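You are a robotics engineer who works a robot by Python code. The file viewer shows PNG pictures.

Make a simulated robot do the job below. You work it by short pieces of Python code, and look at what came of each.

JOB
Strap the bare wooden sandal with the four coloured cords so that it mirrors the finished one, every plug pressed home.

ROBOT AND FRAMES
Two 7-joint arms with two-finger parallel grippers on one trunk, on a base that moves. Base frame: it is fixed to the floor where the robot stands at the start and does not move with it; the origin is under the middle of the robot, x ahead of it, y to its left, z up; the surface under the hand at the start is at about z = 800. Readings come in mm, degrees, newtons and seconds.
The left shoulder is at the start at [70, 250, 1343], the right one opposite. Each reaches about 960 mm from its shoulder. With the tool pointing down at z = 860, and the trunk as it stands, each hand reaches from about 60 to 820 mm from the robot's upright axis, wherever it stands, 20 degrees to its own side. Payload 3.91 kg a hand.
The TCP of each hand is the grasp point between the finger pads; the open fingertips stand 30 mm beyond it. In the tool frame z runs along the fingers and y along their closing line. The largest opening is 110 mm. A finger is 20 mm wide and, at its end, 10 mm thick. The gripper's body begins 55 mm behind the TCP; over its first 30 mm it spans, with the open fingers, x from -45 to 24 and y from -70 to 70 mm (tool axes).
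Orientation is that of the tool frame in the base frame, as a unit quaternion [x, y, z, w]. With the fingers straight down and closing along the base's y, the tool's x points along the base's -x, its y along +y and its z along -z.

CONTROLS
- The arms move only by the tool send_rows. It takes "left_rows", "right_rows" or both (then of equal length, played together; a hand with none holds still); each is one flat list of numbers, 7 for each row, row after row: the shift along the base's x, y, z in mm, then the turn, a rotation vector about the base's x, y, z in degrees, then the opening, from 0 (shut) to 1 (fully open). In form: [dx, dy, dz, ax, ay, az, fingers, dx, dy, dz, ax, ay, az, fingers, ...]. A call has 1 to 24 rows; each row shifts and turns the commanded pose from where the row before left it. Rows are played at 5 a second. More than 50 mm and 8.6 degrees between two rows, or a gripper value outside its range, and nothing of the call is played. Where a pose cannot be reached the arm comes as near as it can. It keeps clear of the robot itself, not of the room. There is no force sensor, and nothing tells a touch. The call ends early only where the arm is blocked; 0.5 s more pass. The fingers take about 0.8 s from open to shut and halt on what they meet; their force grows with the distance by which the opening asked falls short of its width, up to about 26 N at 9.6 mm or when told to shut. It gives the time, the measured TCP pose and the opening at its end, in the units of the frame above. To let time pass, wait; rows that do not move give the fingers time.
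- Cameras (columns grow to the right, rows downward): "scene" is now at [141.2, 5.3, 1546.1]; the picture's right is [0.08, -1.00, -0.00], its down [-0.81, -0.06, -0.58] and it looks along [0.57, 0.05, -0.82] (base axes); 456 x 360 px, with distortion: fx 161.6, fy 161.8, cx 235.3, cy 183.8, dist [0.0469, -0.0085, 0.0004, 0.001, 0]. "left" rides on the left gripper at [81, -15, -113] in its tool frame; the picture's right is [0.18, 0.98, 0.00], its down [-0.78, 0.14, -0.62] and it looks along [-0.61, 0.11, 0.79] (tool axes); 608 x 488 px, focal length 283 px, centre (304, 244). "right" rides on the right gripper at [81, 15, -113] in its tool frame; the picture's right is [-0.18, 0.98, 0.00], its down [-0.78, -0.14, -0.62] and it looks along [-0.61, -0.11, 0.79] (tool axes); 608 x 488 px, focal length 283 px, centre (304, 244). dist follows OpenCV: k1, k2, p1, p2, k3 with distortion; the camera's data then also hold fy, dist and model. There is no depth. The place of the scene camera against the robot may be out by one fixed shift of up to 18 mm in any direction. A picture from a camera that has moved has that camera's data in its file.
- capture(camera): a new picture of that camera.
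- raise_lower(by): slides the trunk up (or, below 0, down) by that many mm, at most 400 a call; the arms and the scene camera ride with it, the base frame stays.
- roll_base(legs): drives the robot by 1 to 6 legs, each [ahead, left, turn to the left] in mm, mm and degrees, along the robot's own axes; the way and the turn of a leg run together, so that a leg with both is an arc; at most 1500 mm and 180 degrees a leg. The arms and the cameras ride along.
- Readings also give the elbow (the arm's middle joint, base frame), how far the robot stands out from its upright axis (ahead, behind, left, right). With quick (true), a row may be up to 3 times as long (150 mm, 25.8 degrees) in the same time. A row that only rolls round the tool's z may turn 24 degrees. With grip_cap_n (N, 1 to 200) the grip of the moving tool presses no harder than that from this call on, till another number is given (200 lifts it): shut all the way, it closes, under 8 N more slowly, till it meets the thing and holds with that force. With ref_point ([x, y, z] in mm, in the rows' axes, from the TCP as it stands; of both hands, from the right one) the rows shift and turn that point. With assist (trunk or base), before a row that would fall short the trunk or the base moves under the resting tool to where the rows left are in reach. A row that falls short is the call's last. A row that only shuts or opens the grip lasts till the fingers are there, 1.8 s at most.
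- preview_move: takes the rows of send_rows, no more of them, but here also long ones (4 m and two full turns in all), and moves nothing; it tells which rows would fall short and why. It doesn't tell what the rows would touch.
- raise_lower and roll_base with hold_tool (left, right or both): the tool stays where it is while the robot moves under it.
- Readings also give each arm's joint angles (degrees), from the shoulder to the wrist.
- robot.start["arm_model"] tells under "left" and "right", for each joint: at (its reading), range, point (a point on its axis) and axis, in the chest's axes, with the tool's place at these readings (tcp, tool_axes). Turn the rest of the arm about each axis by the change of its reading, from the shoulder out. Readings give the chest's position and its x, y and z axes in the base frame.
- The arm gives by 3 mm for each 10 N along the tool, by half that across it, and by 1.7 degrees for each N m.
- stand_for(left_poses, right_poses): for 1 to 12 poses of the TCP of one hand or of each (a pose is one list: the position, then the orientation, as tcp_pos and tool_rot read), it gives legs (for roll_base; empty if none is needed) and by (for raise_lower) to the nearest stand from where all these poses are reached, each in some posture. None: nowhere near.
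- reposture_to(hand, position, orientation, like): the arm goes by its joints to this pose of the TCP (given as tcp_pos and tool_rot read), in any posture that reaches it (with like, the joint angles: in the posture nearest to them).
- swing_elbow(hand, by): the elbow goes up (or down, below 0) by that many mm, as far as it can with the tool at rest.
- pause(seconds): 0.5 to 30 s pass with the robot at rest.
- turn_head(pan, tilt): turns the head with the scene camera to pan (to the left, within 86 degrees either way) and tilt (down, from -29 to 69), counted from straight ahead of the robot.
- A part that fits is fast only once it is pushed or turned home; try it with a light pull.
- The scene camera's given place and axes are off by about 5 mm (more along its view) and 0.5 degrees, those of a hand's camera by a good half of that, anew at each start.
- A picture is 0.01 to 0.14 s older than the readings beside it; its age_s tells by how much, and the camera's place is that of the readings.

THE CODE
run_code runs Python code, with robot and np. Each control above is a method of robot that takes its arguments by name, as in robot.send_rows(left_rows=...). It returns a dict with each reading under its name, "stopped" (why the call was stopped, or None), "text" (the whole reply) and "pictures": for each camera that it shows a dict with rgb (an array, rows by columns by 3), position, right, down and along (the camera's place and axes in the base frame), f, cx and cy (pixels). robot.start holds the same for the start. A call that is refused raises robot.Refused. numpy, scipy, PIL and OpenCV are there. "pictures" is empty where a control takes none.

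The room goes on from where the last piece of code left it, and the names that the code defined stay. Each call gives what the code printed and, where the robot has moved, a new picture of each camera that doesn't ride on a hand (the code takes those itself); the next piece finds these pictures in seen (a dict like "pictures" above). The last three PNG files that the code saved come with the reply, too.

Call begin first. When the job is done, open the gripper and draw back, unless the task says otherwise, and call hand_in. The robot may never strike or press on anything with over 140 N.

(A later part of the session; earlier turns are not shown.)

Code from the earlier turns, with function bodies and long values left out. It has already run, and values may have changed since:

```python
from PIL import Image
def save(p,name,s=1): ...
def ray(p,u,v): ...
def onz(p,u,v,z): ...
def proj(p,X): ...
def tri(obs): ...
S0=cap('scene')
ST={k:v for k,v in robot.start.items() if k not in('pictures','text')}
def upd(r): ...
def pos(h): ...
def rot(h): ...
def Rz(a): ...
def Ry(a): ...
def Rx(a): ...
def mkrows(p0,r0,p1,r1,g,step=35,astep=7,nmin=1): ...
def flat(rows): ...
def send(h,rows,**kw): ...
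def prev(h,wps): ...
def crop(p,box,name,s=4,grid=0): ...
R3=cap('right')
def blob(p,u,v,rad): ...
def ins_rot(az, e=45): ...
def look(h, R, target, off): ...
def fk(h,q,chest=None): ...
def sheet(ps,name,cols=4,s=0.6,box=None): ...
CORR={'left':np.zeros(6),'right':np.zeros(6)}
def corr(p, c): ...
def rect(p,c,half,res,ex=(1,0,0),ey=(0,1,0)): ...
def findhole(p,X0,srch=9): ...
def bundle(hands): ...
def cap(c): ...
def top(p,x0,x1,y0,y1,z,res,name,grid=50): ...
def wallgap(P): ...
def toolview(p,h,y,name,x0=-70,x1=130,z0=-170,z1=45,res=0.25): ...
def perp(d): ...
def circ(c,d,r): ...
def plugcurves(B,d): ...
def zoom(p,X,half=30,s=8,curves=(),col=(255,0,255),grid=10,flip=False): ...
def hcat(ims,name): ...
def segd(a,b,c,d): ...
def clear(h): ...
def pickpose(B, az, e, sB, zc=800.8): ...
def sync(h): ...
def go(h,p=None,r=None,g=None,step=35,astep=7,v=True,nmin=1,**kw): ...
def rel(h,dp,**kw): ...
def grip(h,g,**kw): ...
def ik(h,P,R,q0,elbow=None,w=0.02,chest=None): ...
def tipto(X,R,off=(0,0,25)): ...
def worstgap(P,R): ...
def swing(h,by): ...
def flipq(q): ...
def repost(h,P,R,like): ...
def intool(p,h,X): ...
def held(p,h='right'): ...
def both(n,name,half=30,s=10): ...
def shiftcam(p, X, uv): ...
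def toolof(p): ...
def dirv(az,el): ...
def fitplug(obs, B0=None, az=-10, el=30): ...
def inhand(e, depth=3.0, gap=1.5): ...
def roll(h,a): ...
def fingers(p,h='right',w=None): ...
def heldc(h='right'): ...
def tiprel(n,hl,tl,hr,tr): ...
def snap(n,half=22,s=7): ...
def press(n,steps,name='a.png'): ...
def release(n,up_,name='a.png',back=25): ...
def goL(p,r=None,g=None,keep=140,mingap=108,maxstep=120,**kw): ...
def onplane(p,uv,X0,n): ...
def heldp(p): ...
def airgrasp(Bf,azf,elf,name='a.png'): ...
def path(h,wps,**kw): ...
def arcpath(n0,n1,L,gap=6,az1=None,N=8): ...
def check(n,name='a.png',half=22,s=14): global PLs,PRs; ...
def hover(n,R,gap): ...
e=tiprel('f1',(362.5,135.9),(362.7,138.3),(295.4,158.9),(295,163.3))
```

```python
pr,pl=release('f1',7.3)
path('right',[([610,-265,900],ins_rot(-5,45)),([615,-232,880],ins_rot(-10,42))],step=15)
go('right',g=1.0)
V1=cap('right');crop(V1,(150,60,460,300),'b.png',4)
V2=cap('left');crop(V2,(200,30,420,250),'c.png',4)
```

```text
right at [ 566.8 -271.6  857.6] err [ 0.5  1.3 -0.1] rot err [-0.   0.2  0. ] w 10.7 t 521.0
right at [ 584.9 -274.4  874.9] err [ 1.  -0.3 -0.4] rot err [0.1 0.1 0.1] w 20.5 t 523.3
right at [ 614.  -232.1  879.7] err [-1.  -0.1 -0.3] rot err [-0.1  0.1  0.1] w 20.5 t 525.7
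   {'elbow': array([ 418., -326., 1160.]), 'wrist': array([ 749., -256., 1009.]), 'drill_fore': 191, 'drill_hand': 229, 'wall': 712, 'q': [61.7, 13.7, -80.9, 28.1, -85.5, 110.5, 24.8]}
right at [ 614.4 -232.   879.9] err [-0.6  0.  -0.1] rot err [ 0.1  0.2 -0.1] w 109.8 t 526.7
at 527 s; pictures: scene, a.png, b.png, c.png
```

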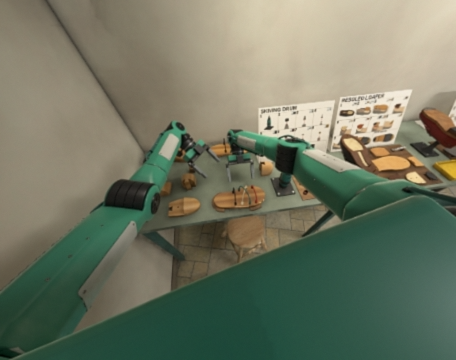

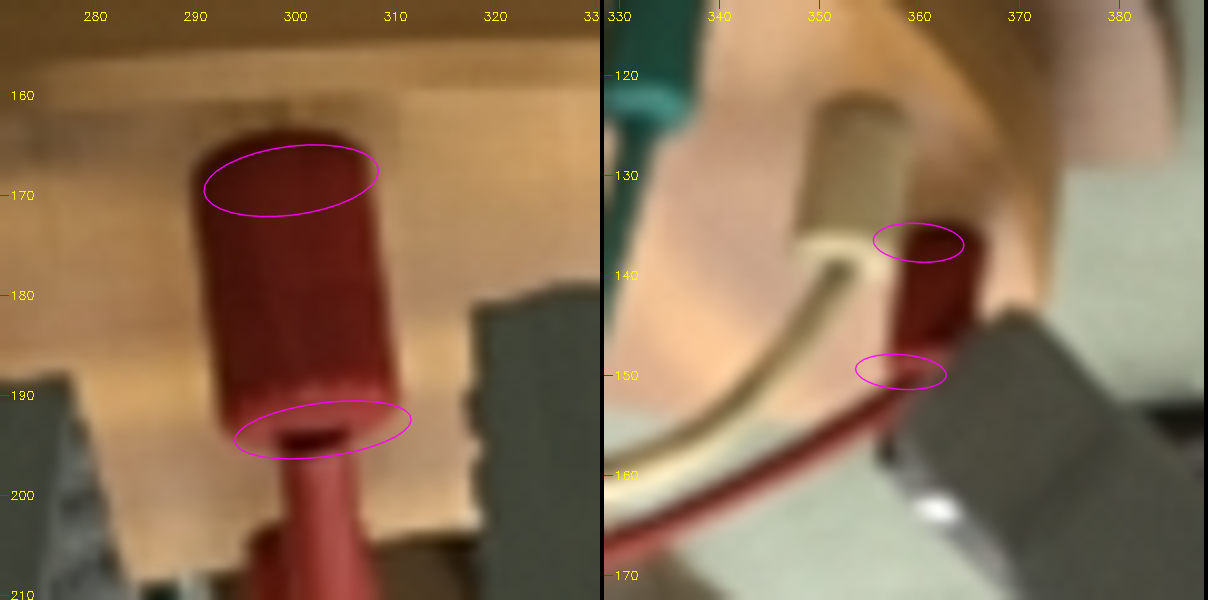

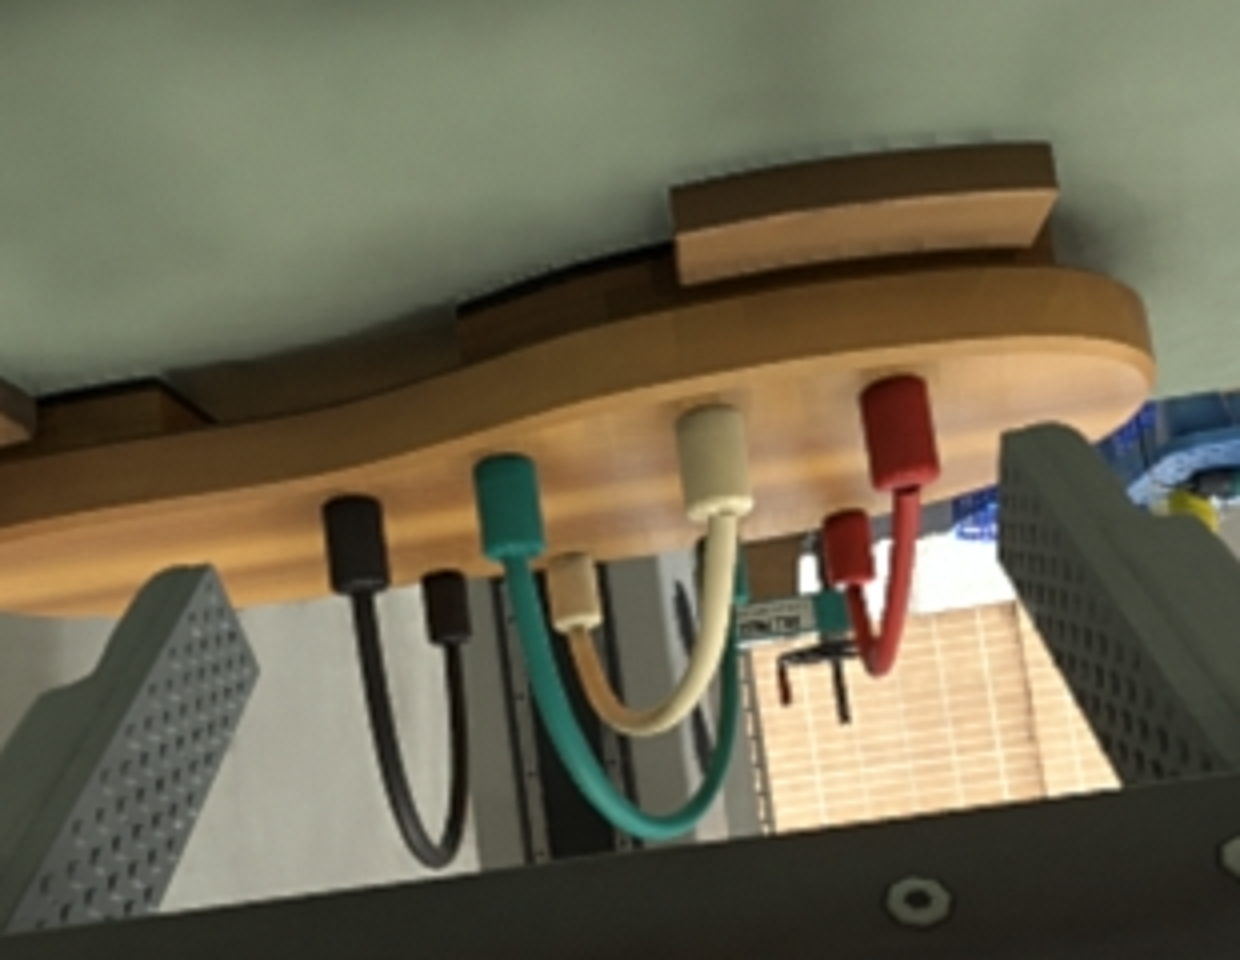

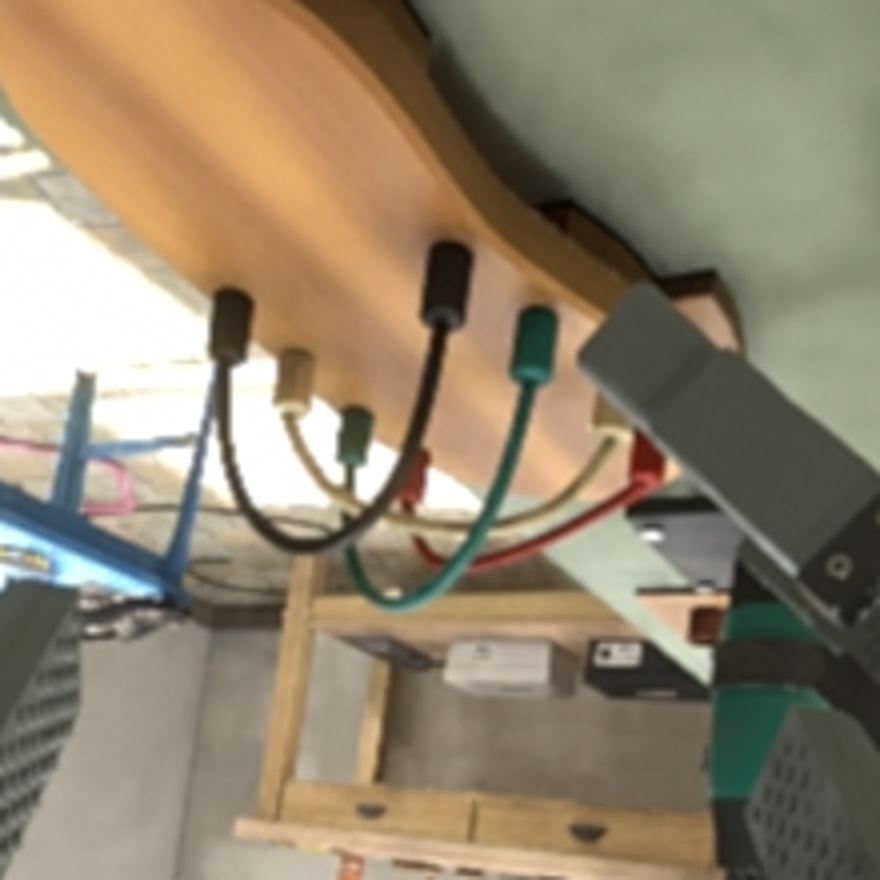

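```python
path('right',[([640,-235,950],ins_rot(-10,55)),([520,-215,1030],ins_rot(-10,95))],step=25)
V3=cap('right')
path('right',[([620,-360,1120],ins_rot(0,90))])
goL([620,-50,1020],ins_rot(100,65))
goL([520,-60,1030],ins_rot(160,65))
goL([380,-170,1010],ins_rot(168,55))
print(prev('left',[([400,-190,900],ins_rot(168,30))]))
goL([400,-190,900],ins_rot(168,30),g=1.0)
V4=cap('left');crop(V4,(150,90,460,300),'b.png',4)
a=top(V3,440,600,-350,-40,835,0.4,None,grid=1000);b=top(R3 if 'position0' in R3 else corr(R3,CORR['right']),800,960,-410,-100,835,0.4,None,grid=1000)
Image.fromarray(np.vstack([b,a])).save('a.png')
```

```text
right at [ 519.8 -214.8 1029.1] err [-0.2  0.2 -0.9] rot err [ 0.1 -0.2  0.1] w 109.8 t 530.2
   {'elbow': array([ 324., -539., 1230.]), 'wrist': array([ 497., -212., 1220.]), 'drill_fore': 277, 'drill_hand': 231, 'wall': 938, 'q': [65.2, 48.8, -79.4, 115.4, -113.3, 88.0, 75.2]}
right at [ 618.2 -360.8 1119.4] err [-1.8 -0.8 -0.6] rot err [0.5 0.1 0.1] w 109.8 t 531.9
   {'elbow': array([ 308., -570., 1283.]), 'wrist': array([ 614., -362., 1312.]), 'drill_fore': 325, 'drill_hand': 193, 'wall': 971, 'q': [74.6, 55.1, -73.0, 94.1, -98.3, 94.6, 37.2]}
left at [ 619.8  -47.6 1019.8] err [-0.2  2.4 -0.2] rot err [-0.2 -0.   0.4] w 98.4 t 535.8
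  L elbow [316.4, 206.7, 1029.2] gap 205 [35.7, -4.8, -27.6, 85.8, 32.4, -100.7, -40.9] [726.0, 290.0, 312.0, 649.0]
left at [ 519.4  -57.4 1028.9] err [-0.6  2.6 -1.1] rot err [-0.1 -0.2  0.2] w 98.4 t 539.3
  L elbow [225.5, 178.4, 981.7] gap 249 [20.7, -8.8, -38.4, 108.5, -2.4, -106.1, 19.1] [726.0, 290.0, 315.0, 648.0]
left at [ 379.3 -167.5 1009.6] err [-0.7  2.5 -0.4] rot err [ 0.  -0.1  0.1] w 98.4 t 543.7
  L elbow [441.5, 184.5, 1204.9] gap 205 [70.3, -6.8, -105.6, 110.2, 33.6, -96.5, 108.2] [726.0, 290.0, 313.0, 649.0]
every row is in reach
left at [ 399.5 -187.5  899.5] err [-0.5  2.5 -0.5] rot err [-0.3 -0.1 -0.1] w 109.6 t 546.4
  L elbow [396.2, 155.7, 1126.8] gap 242 [58.1, -11.2, -122.2, 93.8, -1.0, -95.1, 116.1] [726.0, 290.0, 317.0, 648.0]
at 546 s; pictures: scene, b.png, a.png
```

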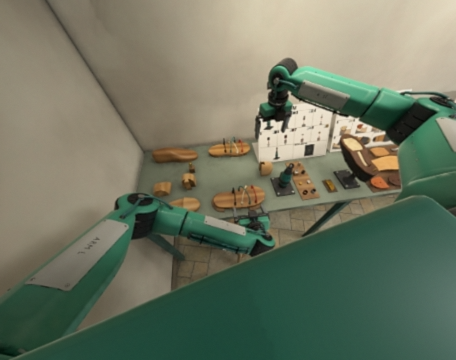

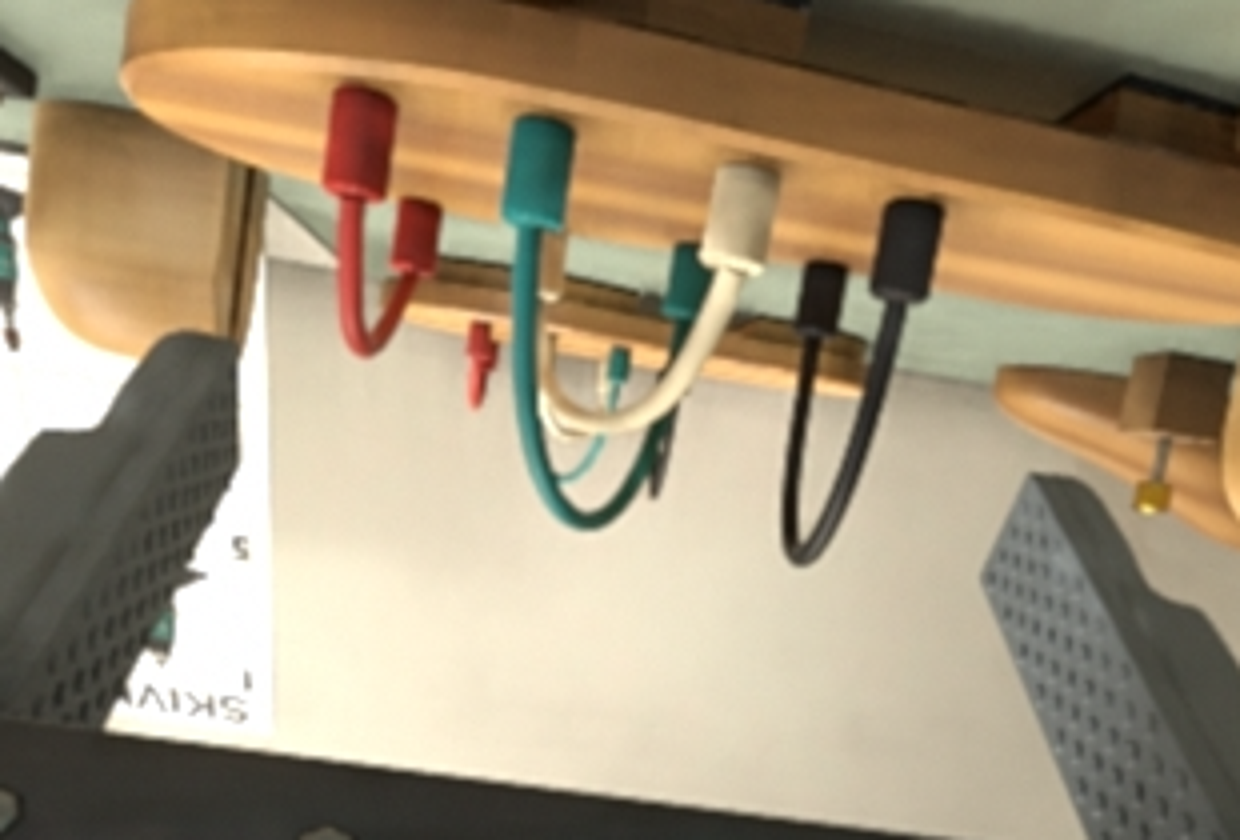

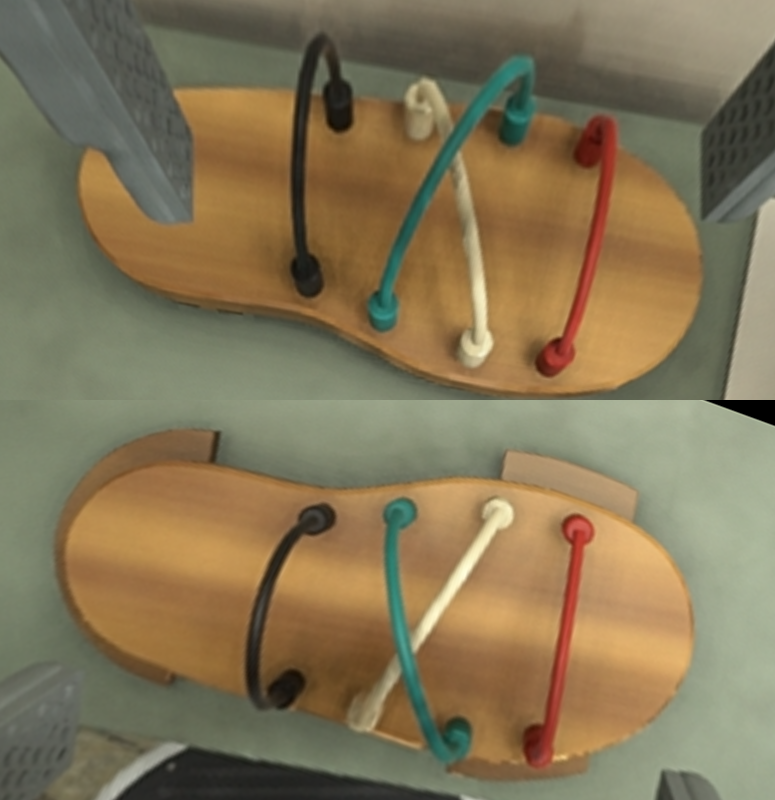

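```python
goL([360,-190,1000],ins_rot(168,50))
goL([360,-190,1080],ins_rot(168,62))
upd(robot.pause(seconds=4))
V5=cap('left');V6=cap('right')
upd(robot.turn_head(pan=4.5,tilt=54.6));S9=cap('scene')
sheet([S0,S9],'a.png',2,3.2,(165,110,400,260));save(V5,'b.png',1.5)
print(ST['left_gripper_width'],ST['right_gripper_width'],pos('left'),pos('right'))
```

```text
left at [ 359.6 -187.9  999. ] err [-0.4  2.1 -1. ] rot err [ 0.  -0.6  0.1] w 109.6 t 548.8
  L elbow [412.7, 165.9, 1151.8] gap 229 [61.8, -9.5, -104.7, 108.3, 21.6, -102.8, 104.7] [726.0, 290.0, 316.0, 649.0]
left at [ 359.4 -187.5 1079.8] err [-0.6  2.5 -0.2] rot err [-0.1 -0.   0. ] w 109.6 t 550.5
  L elbow [433.6, 163.4, 1197.1] gap 227 [68.3, -9.9, -92.1, 111.0, 42.4, -106.1, 101.4] [726.0, 290.0, 316.0, 649.0]
109.6 109.8 [ 359.6 -187.6 1080. ] [ 617.8 -359.2 1119.8]
at 556 s; pictures: scene, a.png, b.png
```

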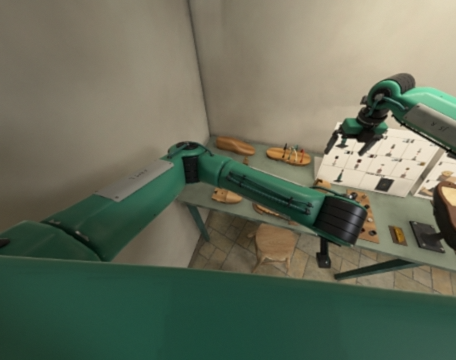

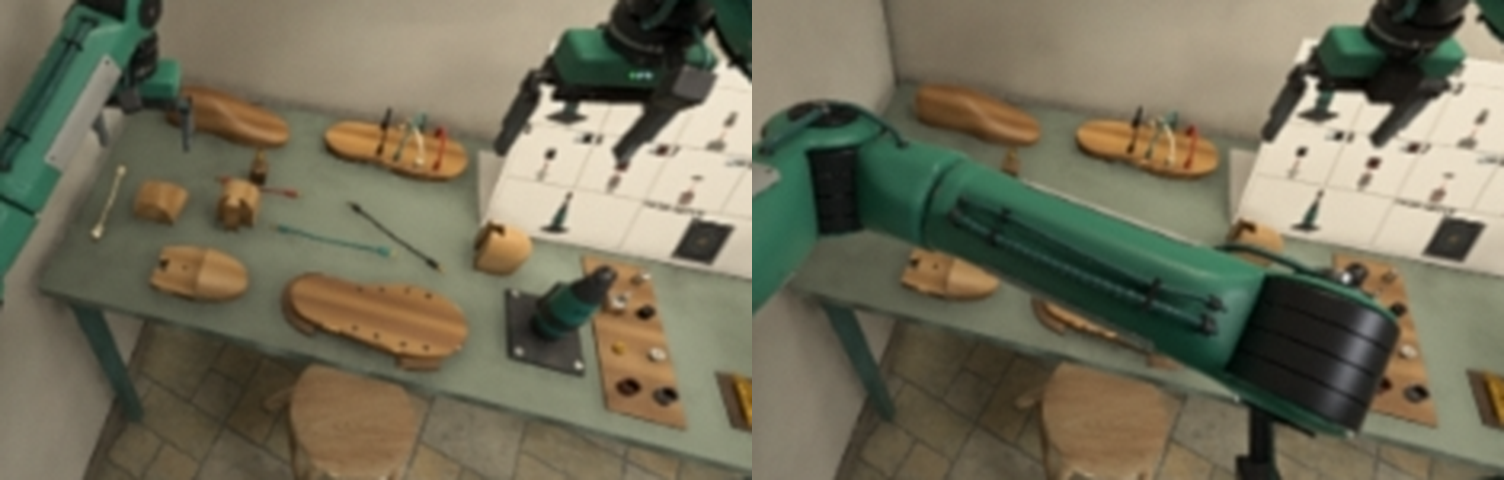

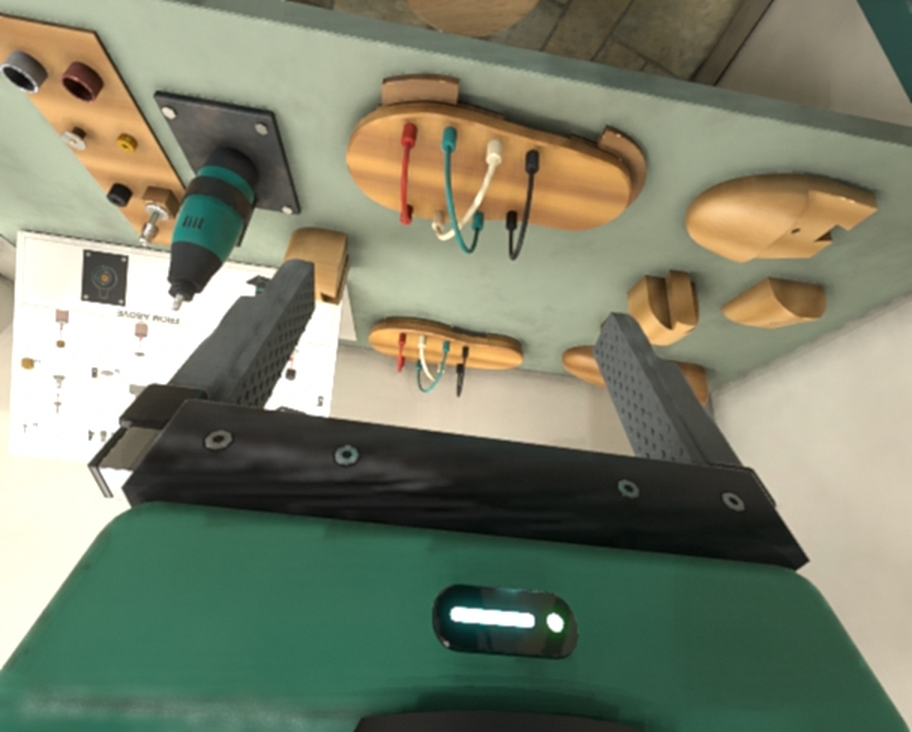

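Request:
hand_in()

```text
Handed in.
```

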